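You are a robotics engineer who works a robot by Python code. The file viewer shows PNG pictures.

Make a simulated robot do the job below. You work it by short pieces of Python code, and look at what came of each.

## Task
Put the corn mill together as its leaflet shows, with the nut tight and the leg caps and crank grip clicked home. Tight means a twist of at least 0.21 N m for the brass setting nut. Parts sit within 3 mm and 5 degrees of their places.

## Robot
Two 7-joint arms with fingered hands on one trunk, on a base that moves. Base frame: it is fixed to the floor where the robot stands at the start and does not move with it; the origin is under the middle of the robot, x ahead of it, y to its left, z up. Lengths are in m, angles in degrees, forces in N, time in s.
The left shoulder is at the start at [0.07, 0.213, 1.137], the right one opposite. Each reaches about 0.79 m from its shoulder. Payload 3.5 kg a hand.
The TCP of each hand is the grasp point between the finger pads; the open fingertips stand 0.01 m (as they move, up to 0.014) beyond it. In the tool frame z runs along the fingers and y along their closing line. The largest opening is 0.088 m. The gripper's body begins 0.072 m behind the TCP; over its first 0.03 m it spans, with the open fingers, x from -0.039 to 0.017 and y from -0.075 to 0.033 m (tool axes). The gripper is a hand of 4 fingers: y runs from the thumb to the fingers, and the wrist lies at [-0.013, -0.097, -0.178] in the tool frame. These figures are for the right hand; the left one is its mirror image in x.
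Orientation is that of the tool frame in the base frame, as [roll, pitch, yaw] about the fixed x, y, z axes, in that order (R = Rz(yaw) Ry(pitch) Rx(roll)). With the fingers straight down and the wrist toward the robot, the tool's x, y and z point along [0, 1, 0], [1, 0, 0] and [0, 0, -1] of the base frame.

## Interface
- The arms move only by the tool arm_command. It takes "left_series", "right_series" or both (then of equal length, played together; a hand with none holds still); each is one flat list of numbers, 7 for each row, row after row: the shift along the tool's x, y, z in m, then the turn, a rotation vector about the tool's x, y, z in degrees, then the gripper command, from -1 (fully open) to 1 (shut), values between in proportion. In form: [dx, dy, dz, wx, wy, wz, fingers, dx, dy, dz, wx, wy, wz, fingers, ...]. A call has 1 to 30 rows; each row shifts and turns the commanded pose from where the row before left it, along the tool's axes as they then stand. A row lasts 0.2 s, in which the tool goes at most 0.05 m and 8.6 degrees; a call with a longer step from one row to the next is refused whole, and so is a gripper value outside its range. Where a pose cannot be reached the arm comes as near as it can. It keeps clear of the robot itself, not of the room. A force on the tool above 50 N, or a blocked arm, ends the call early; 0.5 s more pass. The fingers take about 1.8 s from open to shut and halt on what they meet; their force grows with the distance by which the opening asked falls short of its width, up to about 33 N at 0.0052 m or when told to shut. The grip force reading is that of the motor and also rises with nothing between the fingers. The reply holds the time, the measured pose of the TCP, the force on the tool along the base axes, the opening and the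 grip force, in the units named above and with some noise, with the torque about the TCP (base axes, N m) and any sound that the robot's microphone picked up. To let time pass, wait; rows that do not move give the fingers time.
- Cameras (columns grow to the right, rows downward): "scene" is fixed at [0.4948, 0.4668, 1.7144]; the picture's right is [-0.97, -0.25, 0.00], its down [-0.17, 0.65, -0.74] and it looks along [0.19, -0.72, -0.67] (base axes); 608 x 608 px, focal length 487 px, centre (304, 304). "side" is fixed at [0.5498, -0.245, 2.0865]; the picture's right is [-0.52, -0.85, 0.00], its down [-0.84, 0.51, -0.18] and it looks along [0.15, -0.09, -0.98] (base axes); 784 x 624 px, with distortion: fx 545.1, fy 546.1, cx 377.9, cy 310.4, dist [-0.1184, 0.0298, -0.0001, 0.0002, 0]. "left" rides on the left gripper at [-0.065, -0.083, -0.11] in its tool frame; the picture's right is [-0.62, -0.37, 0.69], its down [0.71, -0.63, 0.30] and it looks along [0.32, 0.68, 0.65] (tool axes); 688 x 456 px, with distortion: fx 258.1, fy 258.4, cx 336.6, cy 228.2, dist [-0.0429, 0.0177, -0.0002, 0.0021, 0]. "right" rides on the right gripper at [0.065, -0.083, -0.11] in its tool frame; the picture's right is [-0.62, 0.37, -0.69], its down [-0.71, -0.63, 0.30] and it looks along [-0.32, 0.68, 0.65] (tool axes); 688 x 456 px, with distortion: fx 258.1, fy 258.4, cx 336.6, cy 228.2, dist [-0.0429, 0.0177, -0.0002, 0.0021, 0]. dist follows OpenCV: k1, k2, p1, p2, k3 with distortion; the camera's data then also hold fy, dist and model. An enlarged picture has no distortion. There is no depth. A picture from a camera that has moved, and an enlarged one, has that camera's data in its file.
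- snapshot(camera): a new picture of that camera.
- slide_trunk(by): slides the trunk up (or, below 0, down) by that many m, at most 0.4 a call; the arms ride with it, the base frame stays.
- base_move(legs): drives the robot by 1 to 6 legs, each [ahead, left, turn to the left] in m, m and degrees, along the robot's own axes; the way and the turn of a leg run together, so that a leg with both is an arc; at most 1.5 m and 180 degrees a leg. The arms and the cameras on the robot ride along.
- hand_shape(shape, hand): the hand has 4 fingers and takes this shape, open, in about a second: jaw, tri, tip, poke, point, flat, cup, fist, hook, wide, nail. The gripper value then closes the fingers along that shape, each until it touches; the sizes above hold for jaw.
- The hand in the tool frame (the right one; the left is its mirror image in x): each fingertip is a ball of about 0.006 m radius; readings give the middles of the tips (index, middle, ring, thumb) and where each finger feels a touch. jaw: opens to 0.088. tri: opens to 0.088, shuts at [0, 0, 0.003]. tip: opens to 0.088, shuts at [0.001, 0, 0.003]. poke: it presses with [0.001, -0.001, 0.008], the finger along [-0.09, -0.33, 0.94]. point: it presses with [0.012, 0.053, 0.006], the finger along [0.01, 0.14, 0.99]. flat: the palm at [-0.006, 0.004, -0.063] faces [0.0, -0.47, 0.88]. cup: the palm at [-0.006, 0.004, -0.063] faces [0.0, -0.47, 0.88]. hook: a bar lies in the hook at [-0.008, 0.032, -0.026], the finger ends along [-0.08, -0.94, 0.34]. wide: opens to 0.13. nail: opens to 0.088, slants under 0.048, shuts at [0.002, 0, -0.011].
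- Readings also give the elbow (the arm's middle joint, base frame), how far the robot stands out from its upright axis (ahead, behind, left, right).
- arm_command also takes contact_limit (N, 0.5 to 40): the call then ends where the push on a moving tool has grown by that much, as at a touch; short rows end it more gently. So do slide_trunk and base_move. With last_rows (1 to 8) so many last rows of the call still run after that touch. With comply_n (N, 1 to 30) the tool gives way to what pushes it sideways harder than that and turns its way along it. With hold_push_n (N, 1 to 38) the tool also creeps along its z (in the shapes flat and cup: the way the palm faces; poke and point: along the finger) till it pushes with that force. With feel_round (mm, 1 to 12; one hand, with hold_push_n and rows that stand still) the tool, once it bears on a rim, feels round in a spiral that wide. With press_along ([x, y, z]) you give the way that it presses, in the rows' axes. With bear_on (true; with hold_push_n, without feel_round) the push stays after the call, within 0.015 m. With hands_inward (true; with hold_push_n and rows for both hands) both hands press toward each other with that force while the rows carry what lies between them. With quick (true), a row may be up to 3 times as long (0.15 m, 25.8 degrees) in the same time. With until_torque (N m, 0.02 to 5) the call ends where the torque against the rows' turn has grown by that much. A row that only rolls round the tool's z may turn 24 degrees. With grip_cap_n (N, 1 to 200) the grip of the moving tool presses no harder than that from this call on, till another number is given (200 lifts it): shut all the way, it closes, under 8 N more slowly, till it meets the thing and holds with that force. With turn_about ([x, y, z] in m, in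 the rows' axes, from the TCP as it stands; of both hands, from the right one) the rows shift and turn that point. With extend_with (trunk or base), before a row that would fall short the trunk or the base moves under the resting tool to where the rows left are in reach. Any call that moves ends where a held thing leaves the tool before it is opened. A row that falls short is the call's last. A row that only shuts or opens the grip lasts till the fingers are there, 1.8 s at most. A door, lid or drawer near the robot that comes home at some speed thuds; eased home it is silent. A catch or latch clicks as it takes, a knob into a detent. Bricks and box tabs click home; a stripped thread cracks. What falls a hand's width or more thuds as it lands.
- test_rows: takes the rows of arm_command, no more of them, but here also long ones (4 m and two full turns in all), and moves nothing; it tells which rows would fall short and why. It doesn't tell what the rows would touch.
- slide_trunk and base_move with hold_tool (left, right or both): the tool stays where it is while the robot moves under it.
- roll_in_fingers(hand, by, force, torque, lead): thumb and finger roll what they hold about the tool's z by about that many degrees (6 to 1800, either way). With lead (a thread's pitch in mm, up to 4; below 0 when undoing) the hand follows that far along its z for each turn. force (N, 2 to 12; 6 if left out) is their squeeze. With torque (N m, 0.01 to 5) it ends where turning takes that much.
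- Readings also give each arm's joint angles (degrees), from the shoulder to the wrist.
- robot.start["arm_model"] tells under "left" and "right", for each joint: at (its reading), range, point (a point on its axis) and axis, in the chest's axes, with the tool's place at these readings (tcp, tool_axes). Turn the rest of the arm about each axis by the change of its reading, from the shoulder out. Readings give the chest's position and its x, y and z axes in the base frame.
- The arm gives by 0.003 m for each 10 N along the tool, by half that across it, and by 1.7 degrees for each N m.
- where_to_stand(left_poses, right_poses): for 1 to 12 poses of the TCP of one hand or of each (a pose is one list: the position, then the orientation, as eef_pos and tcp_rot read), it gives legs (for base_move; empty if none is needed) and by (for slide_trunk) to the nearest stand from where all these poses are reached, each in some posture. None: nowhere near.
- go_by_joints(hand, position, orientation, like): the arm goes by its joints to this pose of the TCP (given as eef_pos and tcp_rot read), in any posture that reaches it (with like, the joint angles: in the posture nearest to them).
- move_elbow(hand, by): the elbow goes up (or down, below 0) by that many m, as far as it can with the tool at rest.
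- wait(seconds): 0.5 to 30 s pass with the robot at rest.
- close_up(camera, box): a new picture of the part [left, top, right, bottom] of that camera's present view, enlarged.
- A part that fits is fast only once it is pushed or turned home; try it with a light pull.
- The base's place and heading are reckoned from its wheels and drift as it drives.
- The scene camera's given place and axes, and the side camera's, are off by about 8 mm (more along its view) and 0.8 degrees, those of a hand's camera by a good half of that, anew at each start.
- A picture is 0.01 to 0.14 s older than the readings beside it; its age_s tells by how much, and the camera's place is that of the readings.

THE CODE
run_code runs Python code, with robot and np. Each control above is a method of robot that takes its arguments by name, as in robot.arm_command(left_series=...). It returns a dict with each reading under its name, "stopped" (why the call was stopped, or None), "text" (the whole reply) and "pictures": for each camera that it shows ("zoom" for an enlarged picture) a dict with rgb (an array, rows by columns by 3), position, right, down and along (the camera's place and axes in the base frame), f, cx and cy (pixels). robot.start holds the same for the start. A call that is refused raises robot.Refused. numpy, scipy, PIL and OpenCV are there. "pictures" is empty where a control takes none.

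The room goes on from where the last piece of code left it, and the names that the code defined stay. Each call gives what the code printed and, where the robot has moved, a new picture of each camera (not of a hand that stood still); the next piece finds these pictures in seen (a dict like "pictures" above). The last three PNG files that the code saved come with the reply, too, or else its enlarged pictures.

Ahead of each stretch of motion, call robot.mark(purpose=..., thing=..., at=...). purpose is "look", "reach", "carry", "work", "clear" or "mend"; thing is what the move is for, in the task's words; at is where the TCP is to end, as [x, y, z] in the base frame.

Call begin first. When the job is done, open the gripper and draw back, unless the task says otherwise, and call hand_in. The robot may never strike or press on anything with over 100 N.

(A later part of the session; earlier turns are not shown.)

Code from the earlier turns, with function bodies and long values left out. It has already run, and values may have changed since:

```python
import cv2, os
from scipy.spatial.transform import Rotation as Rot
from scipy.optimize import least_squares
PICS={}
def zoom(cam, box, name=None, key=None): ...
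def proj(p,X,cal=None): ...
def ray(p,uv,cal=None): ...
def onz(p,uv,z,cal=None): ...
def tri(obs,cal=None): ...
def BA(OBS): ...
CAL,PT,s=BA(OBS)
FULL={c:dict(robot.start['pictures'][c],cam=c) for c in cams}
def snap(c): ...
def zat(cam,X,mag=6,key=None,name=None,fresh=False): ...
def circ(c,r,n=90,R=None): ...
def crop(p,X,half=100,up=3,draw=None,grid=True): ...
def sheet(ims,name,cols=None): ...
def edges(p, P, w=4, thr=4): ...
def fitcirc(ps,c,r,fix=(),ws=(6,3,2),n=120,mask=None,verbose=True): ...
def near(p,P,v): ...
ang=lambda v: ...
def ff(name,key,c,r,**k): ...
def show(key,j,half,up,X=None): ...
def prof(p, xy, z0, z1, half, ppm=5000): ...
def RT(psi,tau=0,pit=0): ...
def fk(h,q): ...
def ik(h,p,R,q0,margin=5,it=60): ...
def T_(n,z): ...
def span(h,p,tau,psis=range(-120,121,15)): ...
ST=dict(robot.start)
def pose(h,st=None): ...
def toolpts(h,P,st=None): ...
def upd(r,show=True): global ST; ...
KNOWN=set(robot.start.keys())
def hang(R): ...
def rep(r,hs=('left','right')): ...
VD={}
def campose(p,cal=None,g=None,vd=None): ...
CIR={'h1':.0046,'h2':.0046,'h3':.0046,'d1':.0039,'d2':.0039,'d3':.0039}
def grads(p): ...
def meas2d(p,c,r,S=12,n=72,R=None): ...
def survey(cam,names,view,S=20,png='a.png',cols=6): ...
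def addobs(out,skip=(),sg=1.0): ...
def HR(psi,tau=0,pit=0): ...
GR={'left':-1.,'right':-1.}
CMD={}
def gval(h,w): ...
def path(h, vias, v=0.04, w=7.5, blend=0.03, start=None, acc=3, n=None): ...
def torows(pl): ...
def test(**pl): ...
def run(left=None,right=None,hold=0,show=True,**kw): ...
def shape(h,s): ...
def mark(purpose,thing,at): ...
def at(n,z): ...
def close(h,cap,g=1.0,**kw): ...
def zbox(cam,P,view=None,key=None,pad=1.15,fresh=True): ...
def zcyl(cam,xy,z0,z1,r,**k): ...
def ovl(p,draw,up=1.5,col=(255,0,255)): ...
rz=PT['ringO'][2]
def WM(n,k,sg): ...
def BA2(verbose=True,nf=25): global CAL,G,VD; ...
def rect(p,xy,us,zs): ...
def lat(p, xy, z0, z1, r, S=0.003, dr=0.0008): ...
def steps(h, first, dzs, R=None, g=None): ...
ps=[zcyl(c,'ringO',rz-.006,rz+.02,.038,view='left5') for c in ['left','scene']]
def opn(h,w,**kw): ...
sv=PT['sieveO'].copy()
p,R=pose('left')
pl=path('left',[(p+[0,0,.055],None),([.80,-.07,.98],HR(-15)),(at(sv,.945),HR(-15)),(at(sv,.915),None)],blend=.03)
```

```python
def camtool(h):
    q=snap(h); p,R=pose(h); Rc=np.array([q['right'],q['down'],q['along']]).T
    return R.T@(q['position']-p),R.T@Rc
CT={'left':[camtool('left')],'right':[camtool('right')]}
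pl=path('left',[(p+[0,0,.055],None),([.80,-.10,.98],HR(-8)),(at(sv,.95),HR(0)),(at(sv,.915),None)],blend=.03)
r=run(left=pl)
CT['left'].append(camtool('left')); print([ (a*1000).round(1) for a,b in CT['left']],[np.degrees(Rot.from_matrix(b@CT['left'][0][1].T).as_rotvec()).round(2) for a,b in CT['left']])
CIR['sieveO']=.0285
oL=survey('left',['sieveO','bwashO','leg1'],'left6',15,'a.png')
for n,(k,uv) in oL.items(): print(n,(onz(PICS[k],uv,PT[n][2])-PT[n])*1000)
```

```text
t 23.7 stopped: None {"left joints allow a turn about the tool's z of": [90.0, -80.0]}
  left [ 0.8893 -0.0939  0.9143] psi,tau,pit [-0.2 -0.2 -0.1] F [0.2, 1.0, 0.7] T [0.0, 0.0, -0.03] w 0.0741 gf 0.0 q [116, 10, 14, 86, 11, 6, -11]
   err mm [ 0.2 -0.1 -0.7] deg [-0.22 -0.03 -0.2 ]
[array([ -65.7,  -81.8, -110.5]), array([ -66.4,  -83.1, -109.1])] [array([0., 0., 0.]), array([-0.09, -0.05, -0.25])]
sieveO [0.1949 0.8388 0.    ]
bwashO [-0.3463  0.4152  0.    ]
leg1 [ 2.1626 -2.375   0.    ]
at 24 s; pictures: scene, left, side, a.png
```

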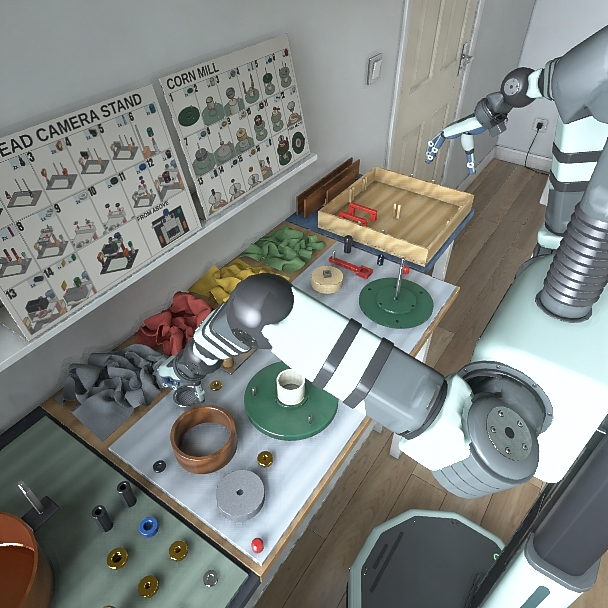

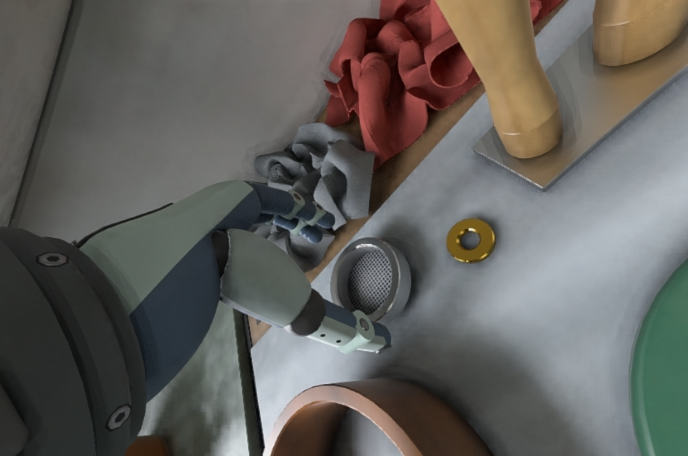

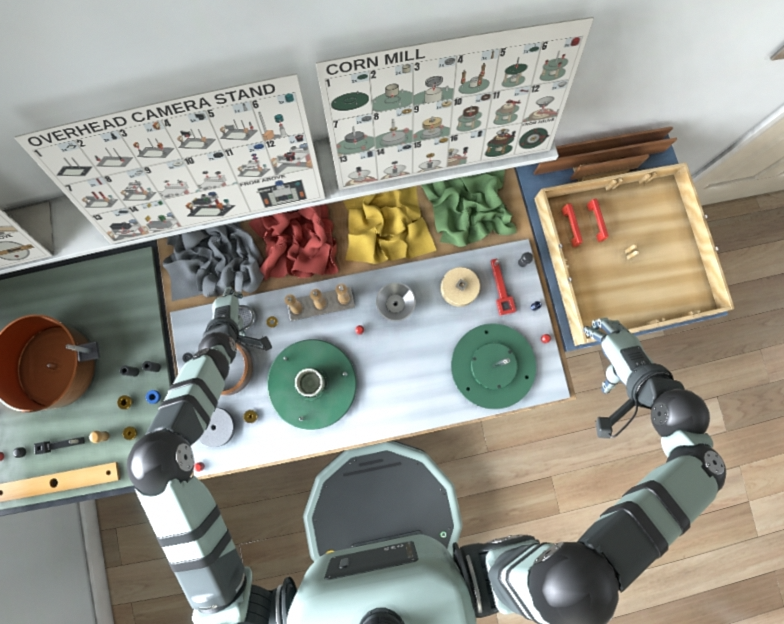

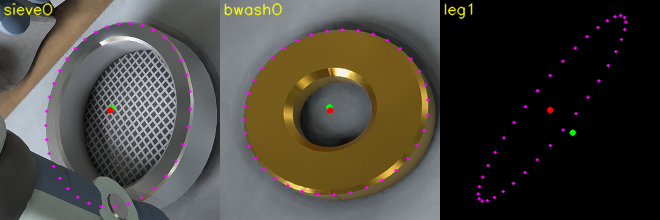

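```python
addobs(oL,skip=('leg1',),sg=3); BA2(False)
# the cup's rim, now free in both fixed cameras
PT['cupM']=at('ringO',.939); CIR['cupM']=.0287
o1=survey('scene',['cupM'],'scene3',8,'a.png'); o2=survey('side',['cupM'],'side3',8,'b.png')
PT['cupM']=tri([o1['cupM'],o2['cupM']]); print('cupM',PT['cupM'],PT['ringO'],PT['sieveO']); os.remove('a.png');os.remove('b.png')
gp=at('sieveO',.890)
mark('reach','sieve',gp)
r=run(left=path('left',[(gp,None)],v=.02))
r=close('left',12)
```

```text
cupM [ 0.6788 -0.1532  0.9381] [ 0.6783 -0.1527  0.8951] [ 0.889  -0.0937  0.8936]
t 24.9 stopped: None {"left joints allow a turn about the tool's z of": [80.0, -70.0]}
  left [ 0.8885 -0.0953  0.8909] psi,tau,pit [-0.2 -0.2 -0. ] F [0.6, 0.4, -0.3] T [0.02, 0.02, -0.01] w 0.0741 gf 0.1 q [113, 10, 13, 83, 10, 8, -11]
   err mm [-0.5 -1.6  0.9] deg [ 0.03  0.09 -0.  ]
t 26.4 stopped: None {'left_mean force': [-0.12, -0.2, 0.0], 'left_touch': [[-0.0059, 0.0264, 0.0049], [0.0073, 0.0271, 0.0029], None, [0.0007, -0.0295, 0.0024]], 'right_mean force': [-0.12, -0.28, 0.08], "left joints allow a turn about the tool's z of": [80.0, -70.0]}
  left [ 0.8883 -0.0954  0.8909] psi,tau,pit [-0.2 -0.2 -0. ] F [-0.8, -0.4, 0.6] T [-0.01, -0.02, -0.04] w 0.0533 gf 11.6 q [113, 10, 13, 83, 10, 8, -11]
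   tips [[-0.0065, 0.0304, 0.0039], [0.007, 0.0313, 0.0025], [0.021, -0.0058, -0.047], [-0.0003, -0.0352, 0.003]]
at 26 s; pictures: scene, left, side, 241_zoom.png, 243_zoom.png
```

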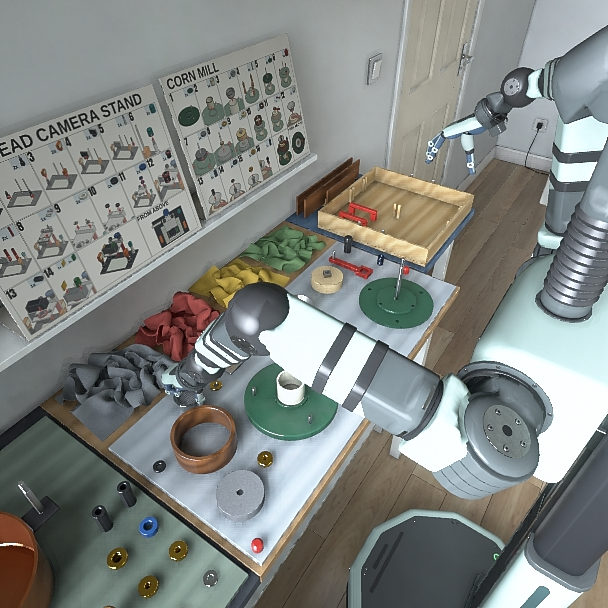

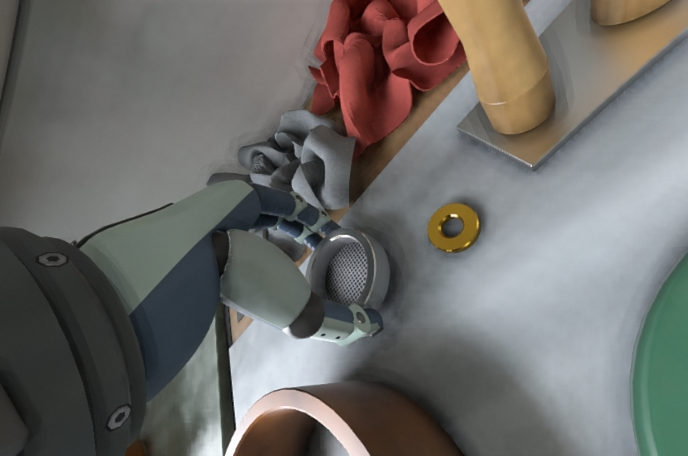

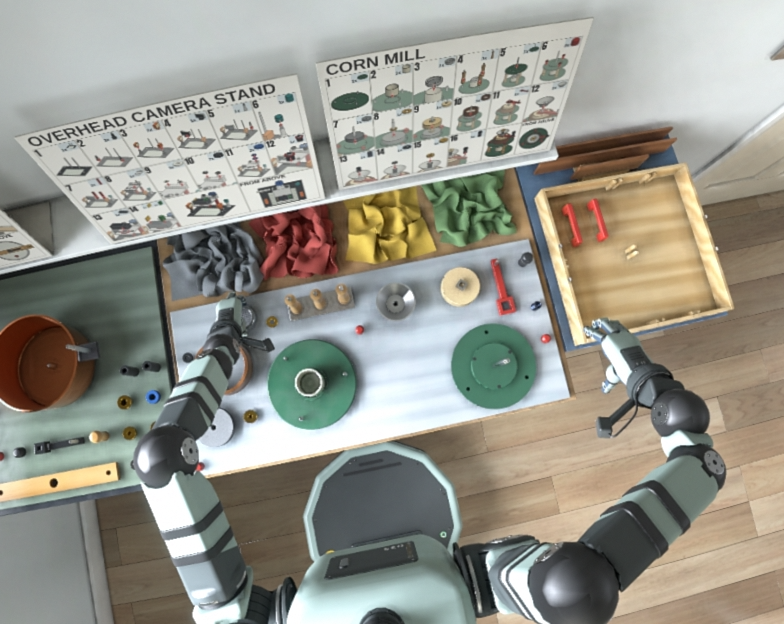

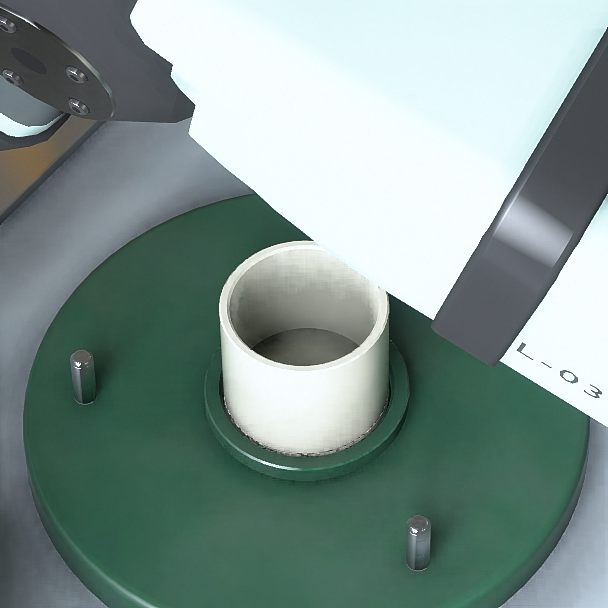

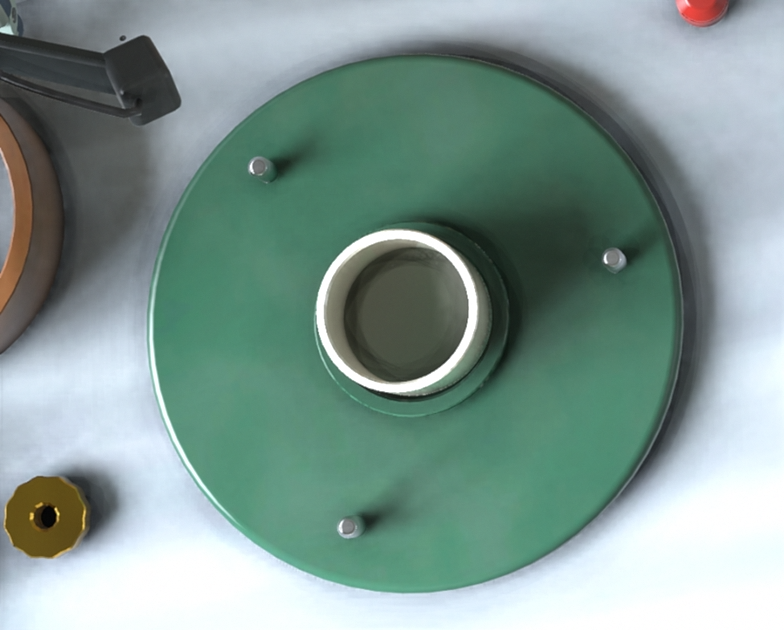

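```python
p,R=pose('left')
goal=at('cupM',.961)
mark('carry','sieve',goal-[0,0,.012])
r=run(left=path('left',[(p+[0,0,.085],None),(goal+[0,0,.025],HR(-25)),(goal,None)],blend=.04),hold=2)
CT['left'].append(camtool('left'))
ps=[zcyl(c,'cupM',.915,.965,.032,view='left7') for c in ['left','scene']]
sheet([prof(ps[0],PT['cupM'],.88,.99,.04,7000),prof(ps[1],PT['cupM'],.88,.99,.04,7000)],'b.png')
```

```text
t 29.1 stopped: None {'left_mean force': [0.09, 0.0, -0.45], 'left_touch': [[-0.0074, 0.0271, 0.0032], [0.0077, 0.0265, 0.0025], None, [0.0015, -0.0297, 0.0027]], 'right_mean force': [0.31, 0.32, 0.16], "left joints allow a turn about the tool's z of": [170.0, -40.0]}
  left [ 0.679  -0.1525  0.9597] psi,tau,pit [-24.7   0.2  -0. ] F [-0.5, 0.1, -0.6] T [-0.04, -0.02, 0.01] w 0.0507 gf 12.5 q [135, 4, 23, 127, 10, 25, -16]
   err mm [ 0.2  0.7 -1.3] deg [ 0.14 -0.14  0.3 ]
at 29 s; pictures: scene, left, side, b.png
```

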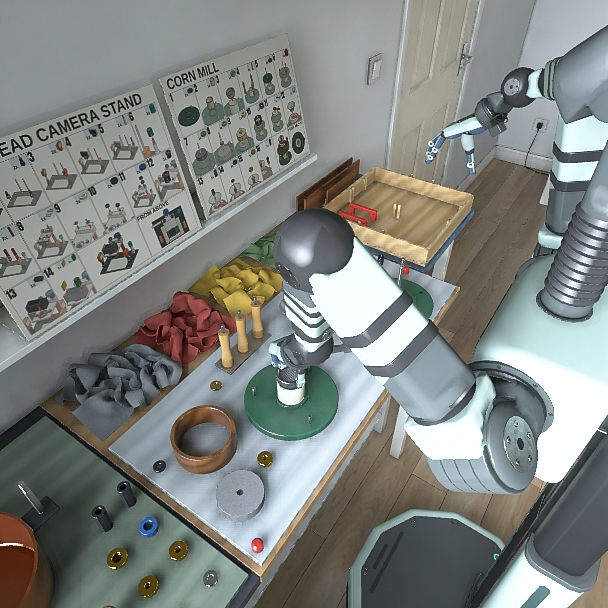

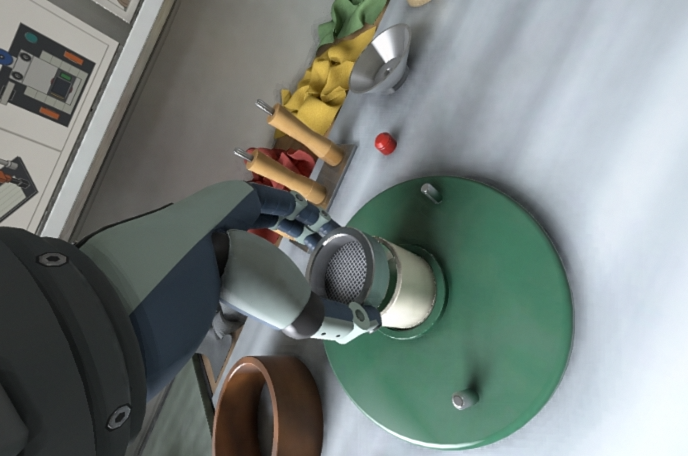

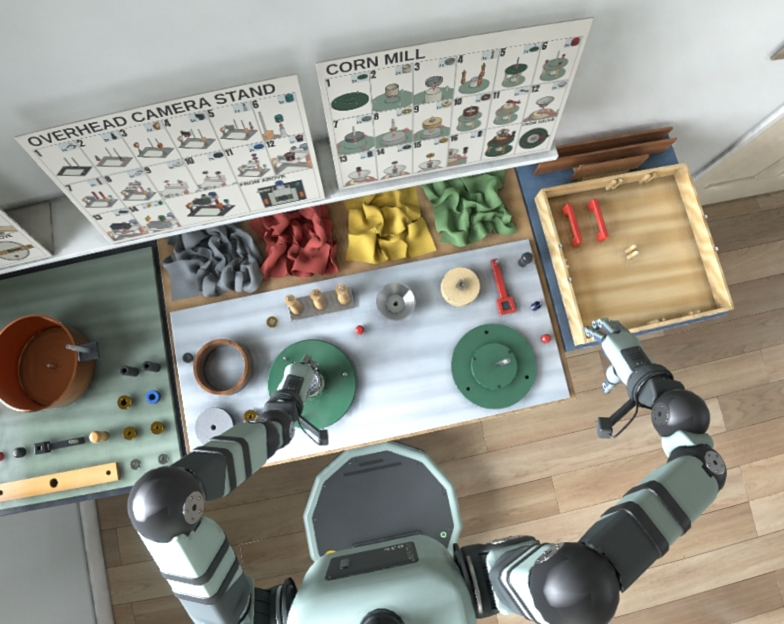

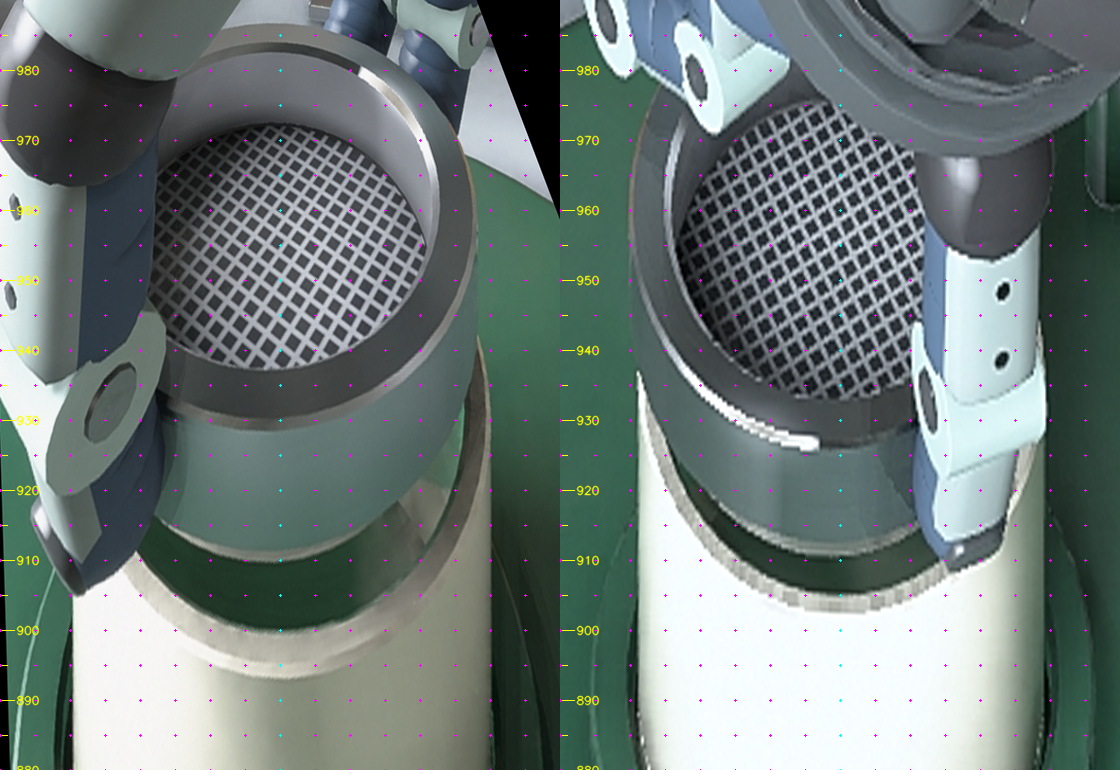

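```python
p,R=pose('left')
r=run(left=steps('left',p+[-.0002,-.002,-.0005],[.001,.002,.002,.002,.0015,.0015,.0015,.0015,.0015]),contact_limit=5)
ps=[zcyl(c,'cupM',.915,.965,.032,view='left7') for c in ['left','scene']]
sheet([prof(ps[0],PT['cupM'],.88,.99,.04,5000),prof(ps[1],PT['cupM'],.88,.99,.04,5000)],'b.png')
```

```text
t 31.8 stopped: stopped in row 10 (left hand): the force on the tool changed by as much as was asked; the commanded pose now lies on the row's line, as far along as the tool got {'left_touch': [[-0.007, 0.0264, 0.003], [0.0075, 0.0274, 0.0024], None, [0.0018, -0.0304, 0.0021]], "left joints allow a turn about the tool's z of": [170.0, -50.0], 'stopped in row 10 (left hand)': "the force on the tool changed by as much as was asked; the commanded pose now lies on the row's line, as far along as the tool got"}
  left [ 0.6811 -0.1543  0.9488] psi,tau,pit [-24.7   0.1  -0. ] F [0.2, 0.6, 2.4] T [-0.03, 0.03, -0.02] w 0.0504 gf 11.3 q [133, 4, 23, 126, 10, 27, -16]
   err mm [2.3 0.2 4.1] deg [-0.07  0.07  0.  ]
at 32 s; pictures: scene, left, side, b.png
```

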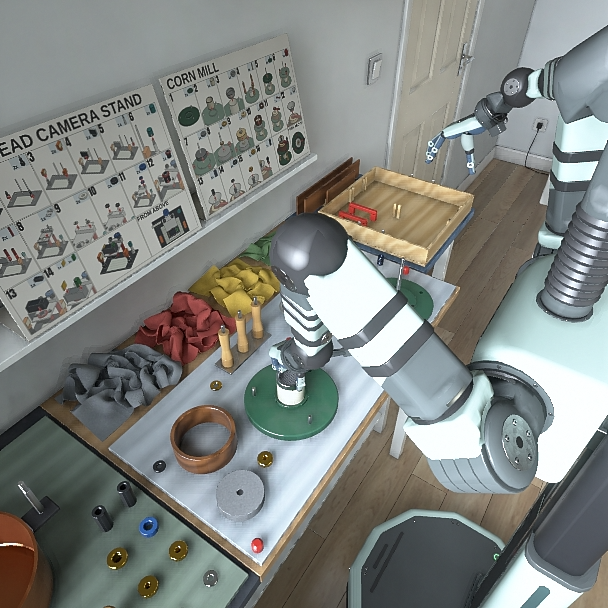

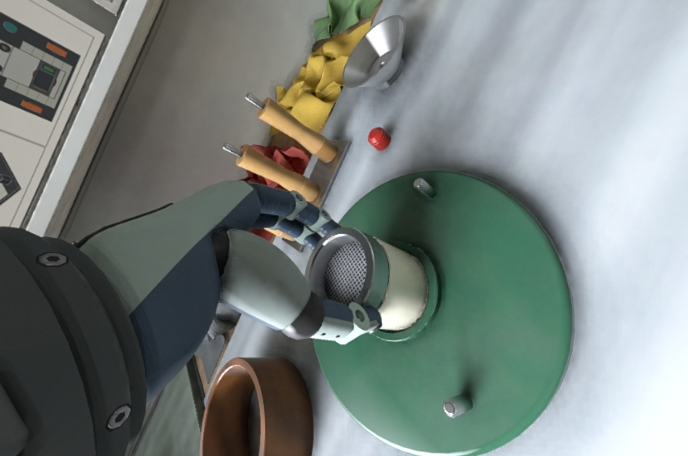

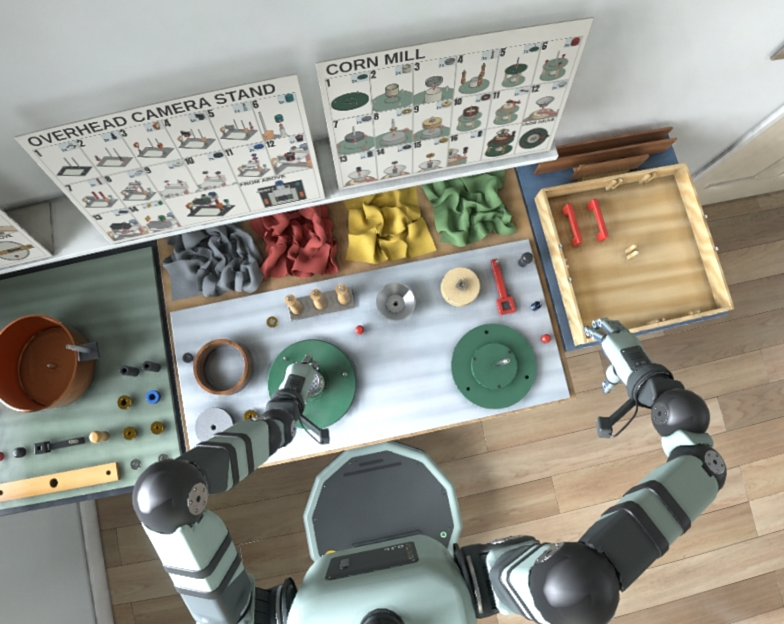

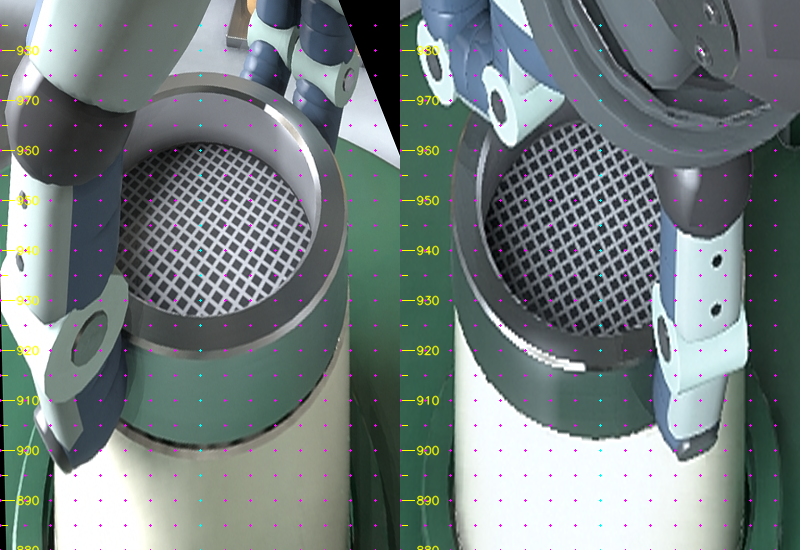

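```python
CT['left'].append(camtool('left')); print([ (a*1000).round(1) for a,b in CT['left']],[np.degrees(Rot.from_matrix(b@CT['left'][0][1].T).as_rotvec()).round(2) for a,b in CT['left']])
p,R=pose('left')
mark('clear','sieve',p+[0,0,.06])
opn('left',.070)
gp=at('leg1',.964)
mark('reach','leg',gp)
pl=path('left',[(p+[0,0,.07],None),(at('leg1',1.04),HR(-5),gval('left',.046)),(at('leg1',1.0),None)],blend=.035)
r=run(left=pl)
CT['left'].append(camtool('left'))
ps=[zcyl(c,'leg1',.87,1.0,.016,view='left8') for c in ['left','scene','side']]
sheet([prof(q,PT['leg1'],.86,1.01,.025,6000) for q in ps[:2]]+[crop(ps[2],PT['leg1'],100,3,[PT['leg1']])],'b.png')
print([lat(q,PT['leg1'],.88,.895,.013) for q in ps[:2]])
```

```text
[array([ -65.7,  -81.8, -110.5]), array([ -66.4,  -83.1, -109.1]), array([ -65.9,  -82.2, -110.3]), array([ -66.8,  -82.3, -108.4])] [array([0., 0., 0.]), array([-0.09, -0.05, -0.25]), array([-0.03, -0.08, -0.08]), array([-0.07, -0.01, -0.19])]
t 33.2 stopped: None {'left_mean force': [0.08, 0.04, 0.54], 'right_mean force': [0.02, 0.09, -0.12], "left joints allow a turn about the tool's z of": [170.0, -50.0]}
  left [ 0.6785 -0.1542  0.9476] psi,tau,pit [-24.7   0.1   0.1] F [-0.3, -0.1, 0.0] T [0.01, 0.0, 0.03] w 0.0701 gf 0.1 q [133, 4, 23, 126, 10, 27, -16]
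t 35.4 stopped: None {"left joints allow a turn about the tool's z of": [100.0, -50.0]}
  left [ 0.8437 -0.2109  1.0016] psi,tau,pit [-5.3 -0.1  0.1] F [0.6, 0.5, -0.1] T [-0.03, -0.03, 0.0] w 0.0468 gf 0.1 q [127, -3, 22, 86, 19, -4, -2]
   err mm [ 0.2 -0.2  1.6] deg [-0.05  0.13 -0.3 ]
[(array([ 0.2113, -0.9774,  0.    ]), np.float64(0.0026000000000000146), np.float64(0.013549999999999991)), (array([-0.887 , -0.4617,  0.    ]), np.float64(7.806255641895632e-18), np.float64(0.012999999999999994))]
at 35 s; pictures: scene, left, side, b.png
```

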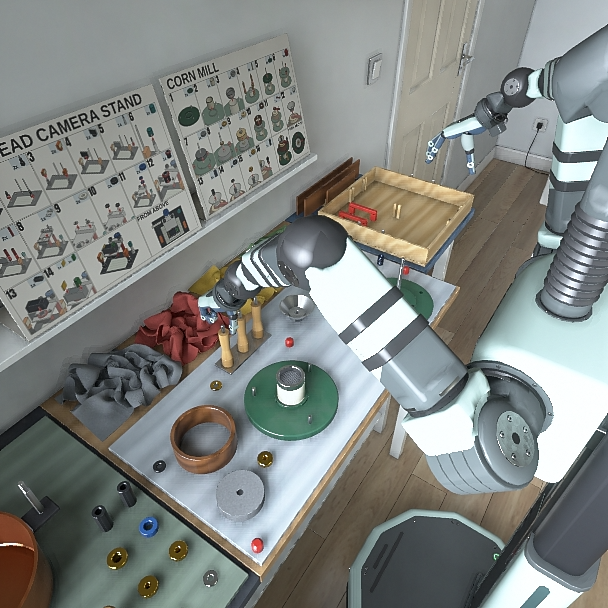

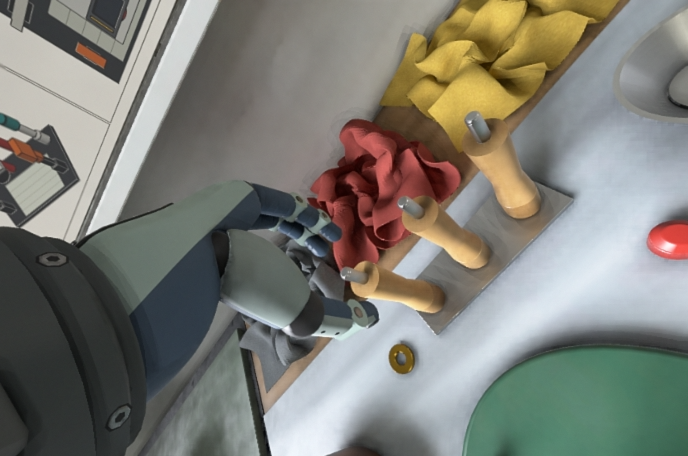

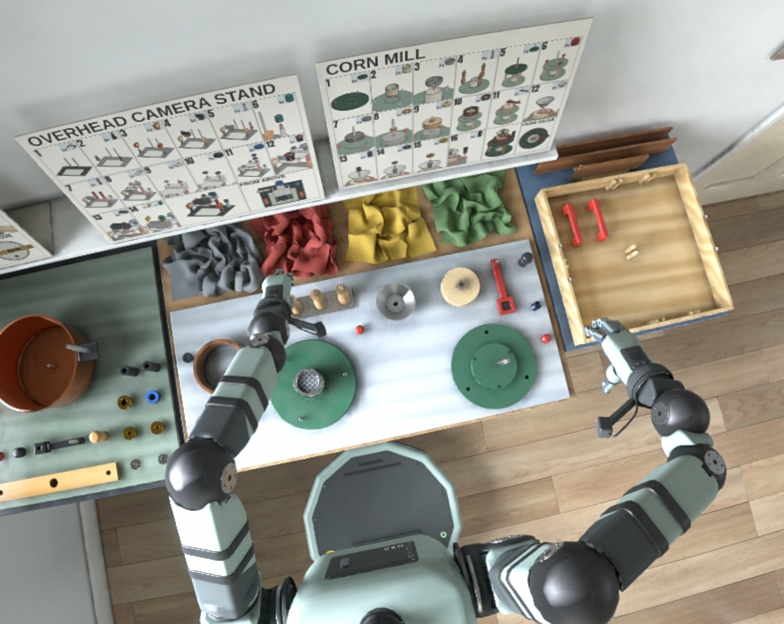

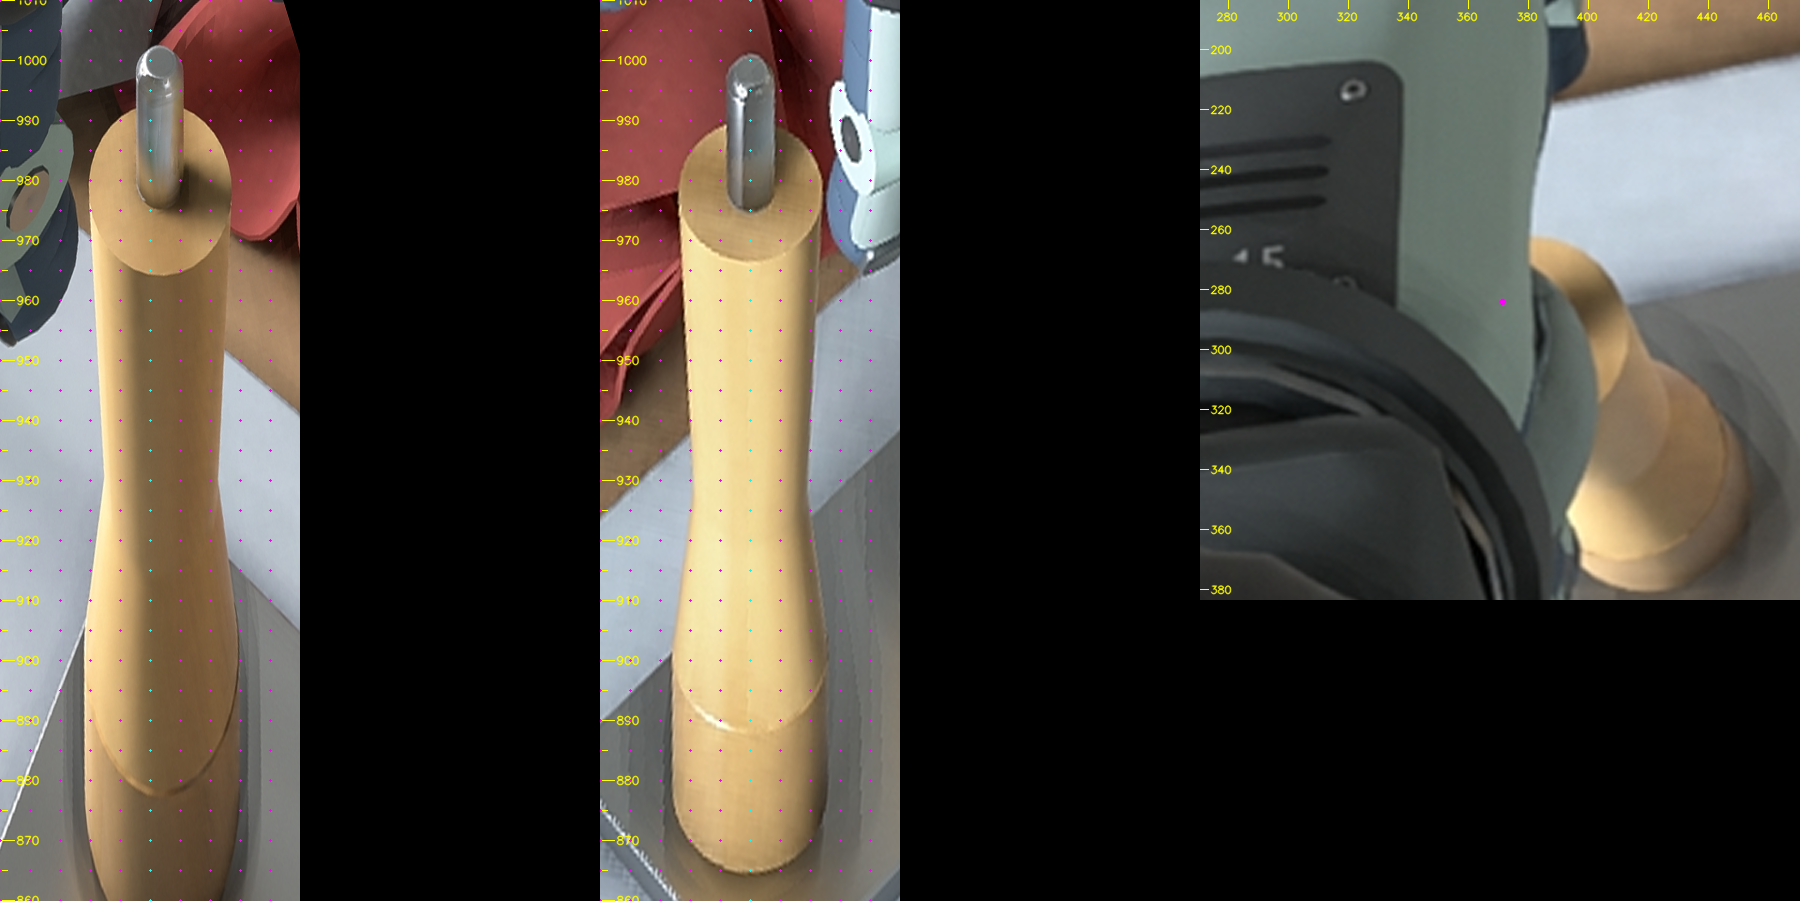

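```python
print((CT['left'][-1][0]*1000).round(1))
oL=survey('left',['leg1','leg2','leg3','bwashO','cap2'],'left8',32,'a.png')
MPOS={'left':np.array([-.0655,-.0827,-.1098]),'right':np.array([.0655,-.0827,-.1098])}
def mrot(h): return Rot.from_matrix(np.array([b for a,b in CT[h]])).mean().as_matrix()
def toolfrom(p,view=True):
    # the tool's pose in my world frame from a hand picture, with that view's fitted offset
    h=p['cam']; campose(p); R=p['_R']; d=VD.get(p.get('view'),np.zeros(6)) if view else np.zeros(6)
    o=np.array(p['position'])+R@d[:3]; R=R@cv2.Rodrigues(np.array(d[3:]))[0]; Rt=R@mrot(h).T
    return o-Rt@MPOS[h],Rt
def fitview(out,skip=(),sg=2.,st=.0008,sr=.15):
    items=[(n,k,uv) for n,(k,uv) in out.items() if n not in skip]; view=PICS[items[0][1]]['view']; W=[WM(n,k,sg) for n,k,uv in items]
    def res(d):
        VD[view]=d
        return np.concatenate([w@(proj(PICS[k],PT[n])-uv) for w,(n,k,uv) in zip(W,items)]+[d/np.r_[[st]*3,[np.radians(sr)]*3]])
    s=least_squares(res,np.zeros(6),loss='soft_l1',x_scale=1e-3); VD[view]=s.x
    p=PICS[items[0][1]]; print(view,(s.x[:3]*1000).round(1),np.degrees(s.x[3:]).round(2),'res',s.fun[:-6].round(1)); t=toolfrom(p)[0]
    print('  tool seen',t,'cam',toolfrom(p,False)[0],'read',pose(p['cam'])[0]); return t
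t=fitview(oL); print(PT['leg1'])
```

```text
[ -66.4  -80.9 -109. ]
left8 [-1.3  0.1 -3.3] [-0.15 -0.02  0.01] res [10.   3.2 -5.  -7.  -0.2 -5.2 -2.2  0.4 -0.2  6.9]
  tool seen [ 0.8431 -0.2114  1.0039] cam [ 0.845  -0.2125  1.0009] read [ 0.8437 -0.2109  1.0016]
[ 0.8435 -0.2107  0.9979]
at 35 s; pictures: a.png
```

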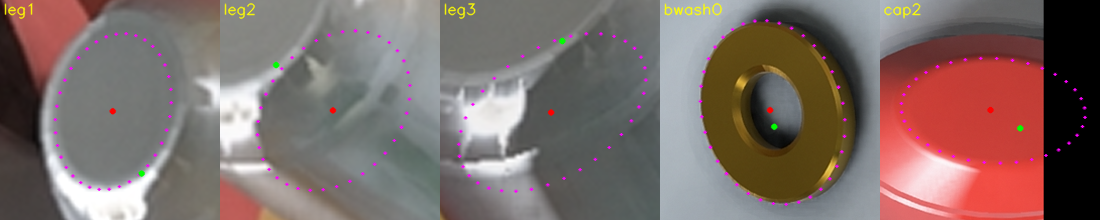

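```python
FLAT={'pinA','pinB','pinC','leg1','leg2','leg3','crankpin','spin','cap1','cap2','cap3'}
def meas2d(p,c,r,S=12,n=72,R=None,flat=False):
    gx,gy=grads(p); q=proj(p,circ(c,r,n,R)); c2=proj(p,np.array(c)); H,W=p['rgb'].shape[:2]
    t=np.roll(q,-1,0)-np.roll(q,1,0); t/=np.linalg.norm(t,axis=1)[:,None]; nn=np.stack([t[:,1],-t[:,0]],1)
    qi=np.vstack([proj(p,circ(c,r*a,20,R)) for a in(.3,.55,.75)]); gr=cv2.GaussianBlur(p['rgb'].astype(np.float32).mean(2),(0,0),1)
    def score(sh):
        P=(q[None]+sh[:,None]).astype(np.float32); a=0
        for i in range(3):
            a=a+(cv2.remap(gx[i],P[...,0],P[...,1],cv2.INTER_LINEAR)*nn[:,0]+cv2.remap(gy[i],P[...,0],P[...,1],cv2.INTER_LINEAR)*nn[:,1])**2
        s=(a**.25).mean(1)
        if flat:
            P=(qi[None]+sh[:,None]).astype(np.float32); s=s/(1+cv2.remap(gr,P[...,0],P[...,1],cv2.INTER_LINEAR).std(1)/4)
        return s
    g=np.arange(-S,S+.1,1.); sh=np.stack(np.meshgrid(g,g),-1).reshape(-1,2); b=sh[score(sh).argmax()]
    g=np.arange(-1,1.01,.125); sh=b+np.stack(np.meshgrid(g,g),-1).reshape(-1,2); sc=score(sh); b=sh[sc.argmax()]
    return c2+b,q+b,sc.max()
def survey(cam,names,view,S=20,png='a.png',cols=6):
    snap(cam); out={}; ims=[]
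    if cam in('left','right'): FULL[cam]['view']=view
    for n in names:
        Fp=FULL[cam]; H,W=Fp['rgb'].shape[:2]; o,Rc=campose(Fp); Y=(PT[n]-o)@Rc
        q=proj(Fp,circ(PT[n],CIR[n],24)); ext=np.ptp(q,axis=0); c=q.mean(0)
        if Y[2]<.02 or abs(Y[0]/Y[2])>1.5 or abs(Y[1]/Y[2])>1.1 or not(0<c[0]<W and 0<c[1]<H): print(n,'not in view'); continue
        mag=min(6,.8*W/ext[0],.8*H/ext[1]); key=f'{view}_{n}'
        p=zat(cam,PT[n],max(mag,1.05),key)
        if cam in('left','right'): p['view']=view
        uv,qq,sc=meas2d(p,PT[n],CIR[n],S,flat=n in FLAT); out[n]=(key,uv)
        half=int(max(np.ptp(qq,axis=0).max()*.7,30)); im=crop(p,uv,half,90/half,[qq[::2],(proj(p,PT[n])[None],(0,255,0)),(uv[None],(255,0,0))],grid=False)
        cv2.putText(im,n,(3,14),0,.5,(255,255,0),1,cv2.LINE_AA); ims.append(im)
    if png: sheet(ims,png,min(cols,len(ims)))
    return out
for n in ['leg1','leg2','leg3']: CIR[n]=.00245
for n in ['pinA','pinB','pinC']: CIR[n]=.0023
VD.pop('left8')
oL=survey('left',['leg1','leg2','leg3','bwashO'],'left8',36,'a.png')
t=fitview(oL)
```

```text
left8 [ 0.8  1.4 -0.8] [-0.14  0.01  0.06] res [-0.3  0.8  1.4 -0.7 -0.2  0.1  0.6  0.1]
  tool seen [ 0.8434 -0.2112  1.0003] cam [ 0.845  -0.2125  1.0009] read [ 0.8437 -0.2109  1.0016]
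at 35 s; pictures: a.png
```

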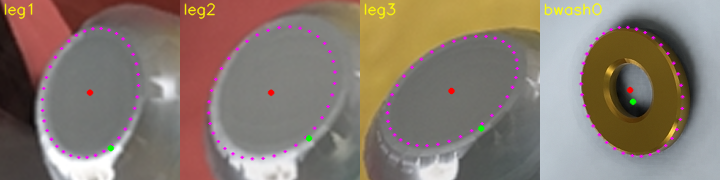

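```python
src_vs=(.0007,.12)
import types
def _patch_ba():
    c=BA2.__code__; BA2.__code__=c.replace(co_consts=tuple(.0007 if x==.0004 and isinstance(x,float) else x for x in c.co_consts))
_patch_ba()
addobs(oL,sg=2); BA2()
EST={}
def rd(h,st=None):
    st=st or ST
    return np.array(st[h+'_eef_pos'],float),Rot.from_euler('xyz',st[h+'_tcp_rot'],degrees=True).as_matrix()
def sensed(h):
    a,A=rd(h); q=snap(h); b,B=toolfrom(q,False)
    return (a+b)/2,Rot.from_matrix([A,B]).mean().as_matrix()
def blend(h,p,R,kp,kr):
    p0,R0=EST[h]; EST[h]=(p0+kp*(p-p0),Rot.from_rotvec(kr*Rot.from_matrix(R@R0.T).as_rotvec()).as_matrix()@R0)
def pose(h,st=None):
    return rd(h,st) if st is not None else (EST[h][0].copy(),EST[h][1].copy())
for h in('left','right'): EST[h]=sensed(h)
def seen_pose(h,out,**k):
    fitview(out,**k); p=PICS[list(out.values())[0][0]]; blend(h,*toolfrom(p),.8,.3)
def run(left=None,right=None,hold=0,show=True,**kw):
    pl={h:v for h,v in(('left',left),('right',right)) if v is not None}
    n=max(len(v[0]) for v in pl.values())+hold; ser={}
    for h,v in pl.items(): ser[h]=torows(v)+[0,0,0,0,0,0,v[0][-1][2]]*(n-len(v[0]))
    for i in range(0,n,30):
        r=robot.arm_command(**{h+'_series':s[7*i:7*(i+30)] for h,s in ser.items()},**kw); upd(r,False)
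        if r['stopped']: break
    free=not r['stopped'] and not any(k in kw for k in('hold_push_n','comply_n'))
    if show: rep(r,list(pl))
    for h,v in pl.items():
        GR[h]=v[0][-1][2]; CMD[h]=v[0][-1][:2]; EST[h]=CMD[h]; p,R=sensed(h); e=p-CMD[h][0]; er=np.degrees(Rot.from_matrix(R@CMD[h][1].T).as_rotvec())
        big=np.linalg.norm(CMD[h][0]-v[1][0])>.08
        if np.linalg.norm(e[:2])>.003 or np.linalg.norm(er)>1: blend(h,p,R,1,1)
        elif free and abs(e[2])<.003: blend(h,p,R,.55 if big else .3,.4 if big else .25)
        else: blend(h,p,R,np.array([.5,.5,1]),.4)
        if show: print('   sensed-cmd mm',(e*1000).round(1),'deg',er.round(2),'est',EST[h][0])
    return r
def rep(r,hs=('left','right')):
    ex={k:v for k,v in r.items() if k not in KNOWN and not k.startswith('stopped in') and not any(k.startswith(o) for o in('left','right') if o not in hs)}
    print('t',r.get('t'),'stopped:',r.get('stopped'),ex)
    for h in hs:
        if h+'_eef_pos' in r:
            p,R=rd(h,r); print(' ',h,p,'psi,tau,pit',hang(R),'F',r[h+'_wrist_force'],'T',r[h+'_wrist_torque'],'w',r[h+'_width'],'gf',r[h+'_finger_force'],'q',np.round(r[h+'_joint angles']).astype(int).tolist())
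seen_pose('left',oL)
def aim(h,xy,z,R,off):
    # TCP that puts the tool point 'off' on the upright axis through xy
    o=R@np.array(off,float); return at(xy,z)-[o[0],o[1],0]
OFFL=[.0007,-.0005,0]
R1=HR(-5); gp=aim('left','leg1',.964,R1,OFFL)
mark('reach','leg',gp)
r=run(left=path('left',[(gp,R1,gval('left',.040))],v=.02))
r=close('left',16)
```

```text
scene [ 5.9 -1.1 -1. ] [ 0.57  0.05 -0.09] sd [2.  1.8 1.1]
side [ -1.1  -2.1 -12.5] [ 0.18  0.06 -0.07] sd [1.7 1.8 0.9]
left [ 2.3  3.8 -7.5] [ 0.55 -0.05 -0.11] sd [0.5 0.5 0.7]
right [-0.3 -2.1  2.1] [ 0.15 -0.28 -0.73] sd [0.7 0.6 1. ]
G [ 2.6496 -3.1476] -0.15 cost 78 552 5
left0:[-0.8, -0.5, -0.5][0.06, 0.03, -0.08] left1:[-0.2, 0.1, 0.4][-0.05, -0.1, -0.05] left2:[-0.5, -0.3, 0.4][0.03, -0.04, 0.0] left3:[0.7, 0.1, -0.0][-0.01, 0.03, 0.02] left4:[0.4, 0.2, -0.2][0.05, 0.05, 0.07] left6:[0.1, -0.4, 0.2][0.02, 0.0, -0.0] left8:[0.7, 1.4, -0.6][-0.07, 0.02, 0.03] right0:[-0.3, 0.1, 0.1][-0.0, -0.02, 0.02] right1:[-0.1, 0.3, -0.0][-0.02, -0.03, -0.07]
bad [('side1_spin', 'spin', [-1.4, -4.9])]
tips [(4.0, 0.0), (2.0, -5.0), (-2.0, -0.0), (-3.0, 0.0), (-1.0, -3.0), (2.0, 2.0)]
rob [(1.0, 2.0), (-0.0, 0.0), (2.0, 4.0), (1.0, -2.0), (-2.0, 2.0), (-0.0, 2.0)]
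ringO [ 0.6784 -0.1526  0.895 ] sd [0.4958 0.4419 0.9484]
left8 [ 0.7  1.4 -0.6] [-0.09  0.02  0.04] res [-0.2  0.5  0.6 -0.3 -0.1  0.   0.4  0. ]
  tool seen [ 0.8436 -0.2113  1.0003] cam [ 0.845  -0.2125  1.0009] read [ 0.8443 -0.2117  1.0012]
t 36.5 stopped: None {"left joints allow a turn about the tool's z of": [90.0, -60.0]}
  left [ 0.8439 -0.2125  0.9653] psi,tau,pit [-5.3  0.   0.1] F [-0.3, 0.1, 1.5] T [0.01, -0.01, 0.02] w 0.0396 gf 0.0 q [122, -4, 21, 84, 18, 0, -2]
   sensed-cmd mm [ 0.5 -0.6  1.4] deg [ 0.04  0.15 -0.32] est [ 0.8439 -0.2118  0.9644]
t 38.2 stopped: None {'left_mean force': [0.05, -0.11, 0.02], 'left_touch': [[-0.006, 0.0073, 0.0031], [0.0061, 0.01, 0.0032], None, [0.0007, -0.0109, 0.0026]], "left joints allow a turn about the tool's z of": [90.0, -60.0]}
  left [ 0.8439 -0.2124  0.9656] psi,tau,pit [-5.3 -0.1  0.1] F [-0.2, 0.4, 0.0] T [-0.01, 0.0, -0.01] w 0.0126 gf 15.6 q [122, -4, 21, 84, 18, 0, -2]
   tips [[-0.008, 0.009, 0.0049], [0.0066, 0.0142, 0.0036], [0.0207, -0.0054, -0.0499], [-0.0003, -0.0151, 0.0015]]
at 38 s; pictures: scene, left, side
```

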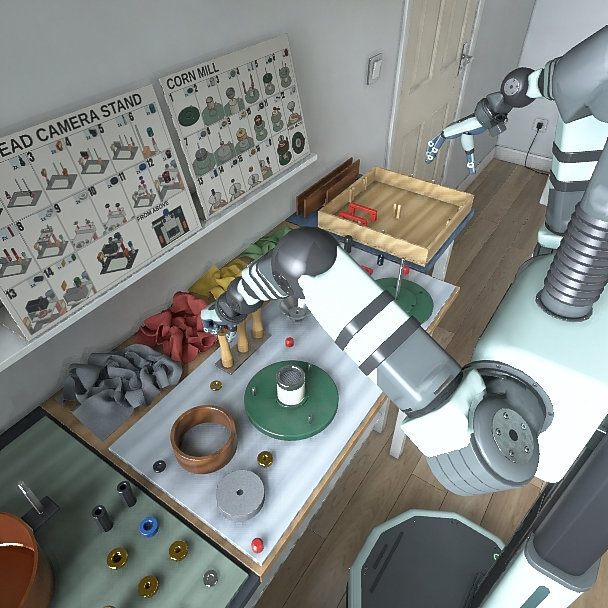

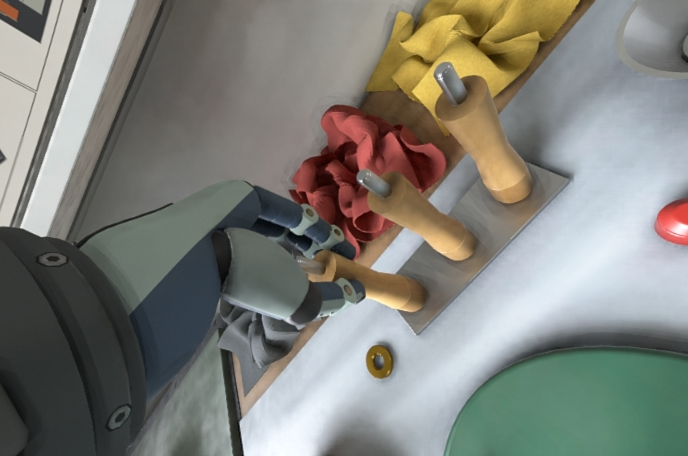

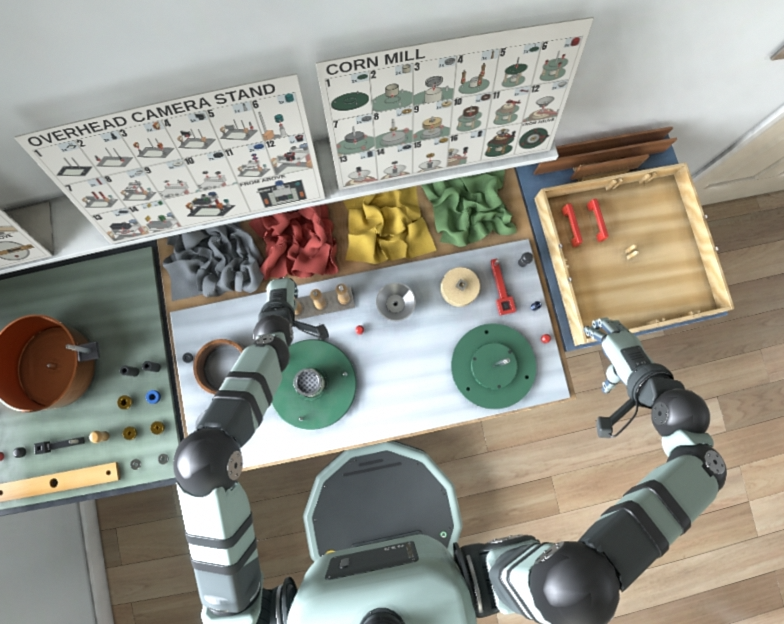

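```python
p,R=pose('left'); LEGZ=p[2]
R1=HR(-10); goal=aim('left','pinA',p[2]+.041,R1,OFFL)
mark('carry','leg',goal-[0,0,.029])
r=run(left=path('left',[(p+[0,0,.058],None),(goal+[0,0,.015],R1),(goal,None)],v=.025,blend=.015),hold=2)
def look(h,xy,z0,z1,half,ppm,cs=None,name='b.png',r=None):
    cs=cs or [h,'scene']; ps=[zcyl(c,xy,z0+.005,z1-.005,r or half*.8) for c in cs]
    sheet([prof(q,at(xy,0),z0,z1,half,ppm) for q in ps],name); return ps
ps=look('left','pinA',.87,1.02,.025,6500)
```

```text
t 40.9 stopped: None {'left_mean force': [-0.06, 0.04, -0.65], 'left_touch': [[-0.0046, 0.0059, 0.0035], [0.007, 0.0118, 0.0029], None, [0.0006, -0.0109, 0.0019]], "left joints allow a turn about the tool's z of": [220.0, -80.0]}
  left [ 0.7539 -0.1349  1.0052] psi,tau,pit [-9.9  0.2 -0.4] F [0.0, 1.5, 0.2] T [-0.01, -0.02, 0.03] w 0.0122 gf 16.0 q [140, 6, 21, 118, 16, 13, -5]
   sensed-cmd mm [ 0.1  0.6 -1.2] deg [ 0.01 -0.39  0.14] est [ 0.7541 -0.1343  1.0047]
at 41 s; pictures: scene, left, side, b.png
```

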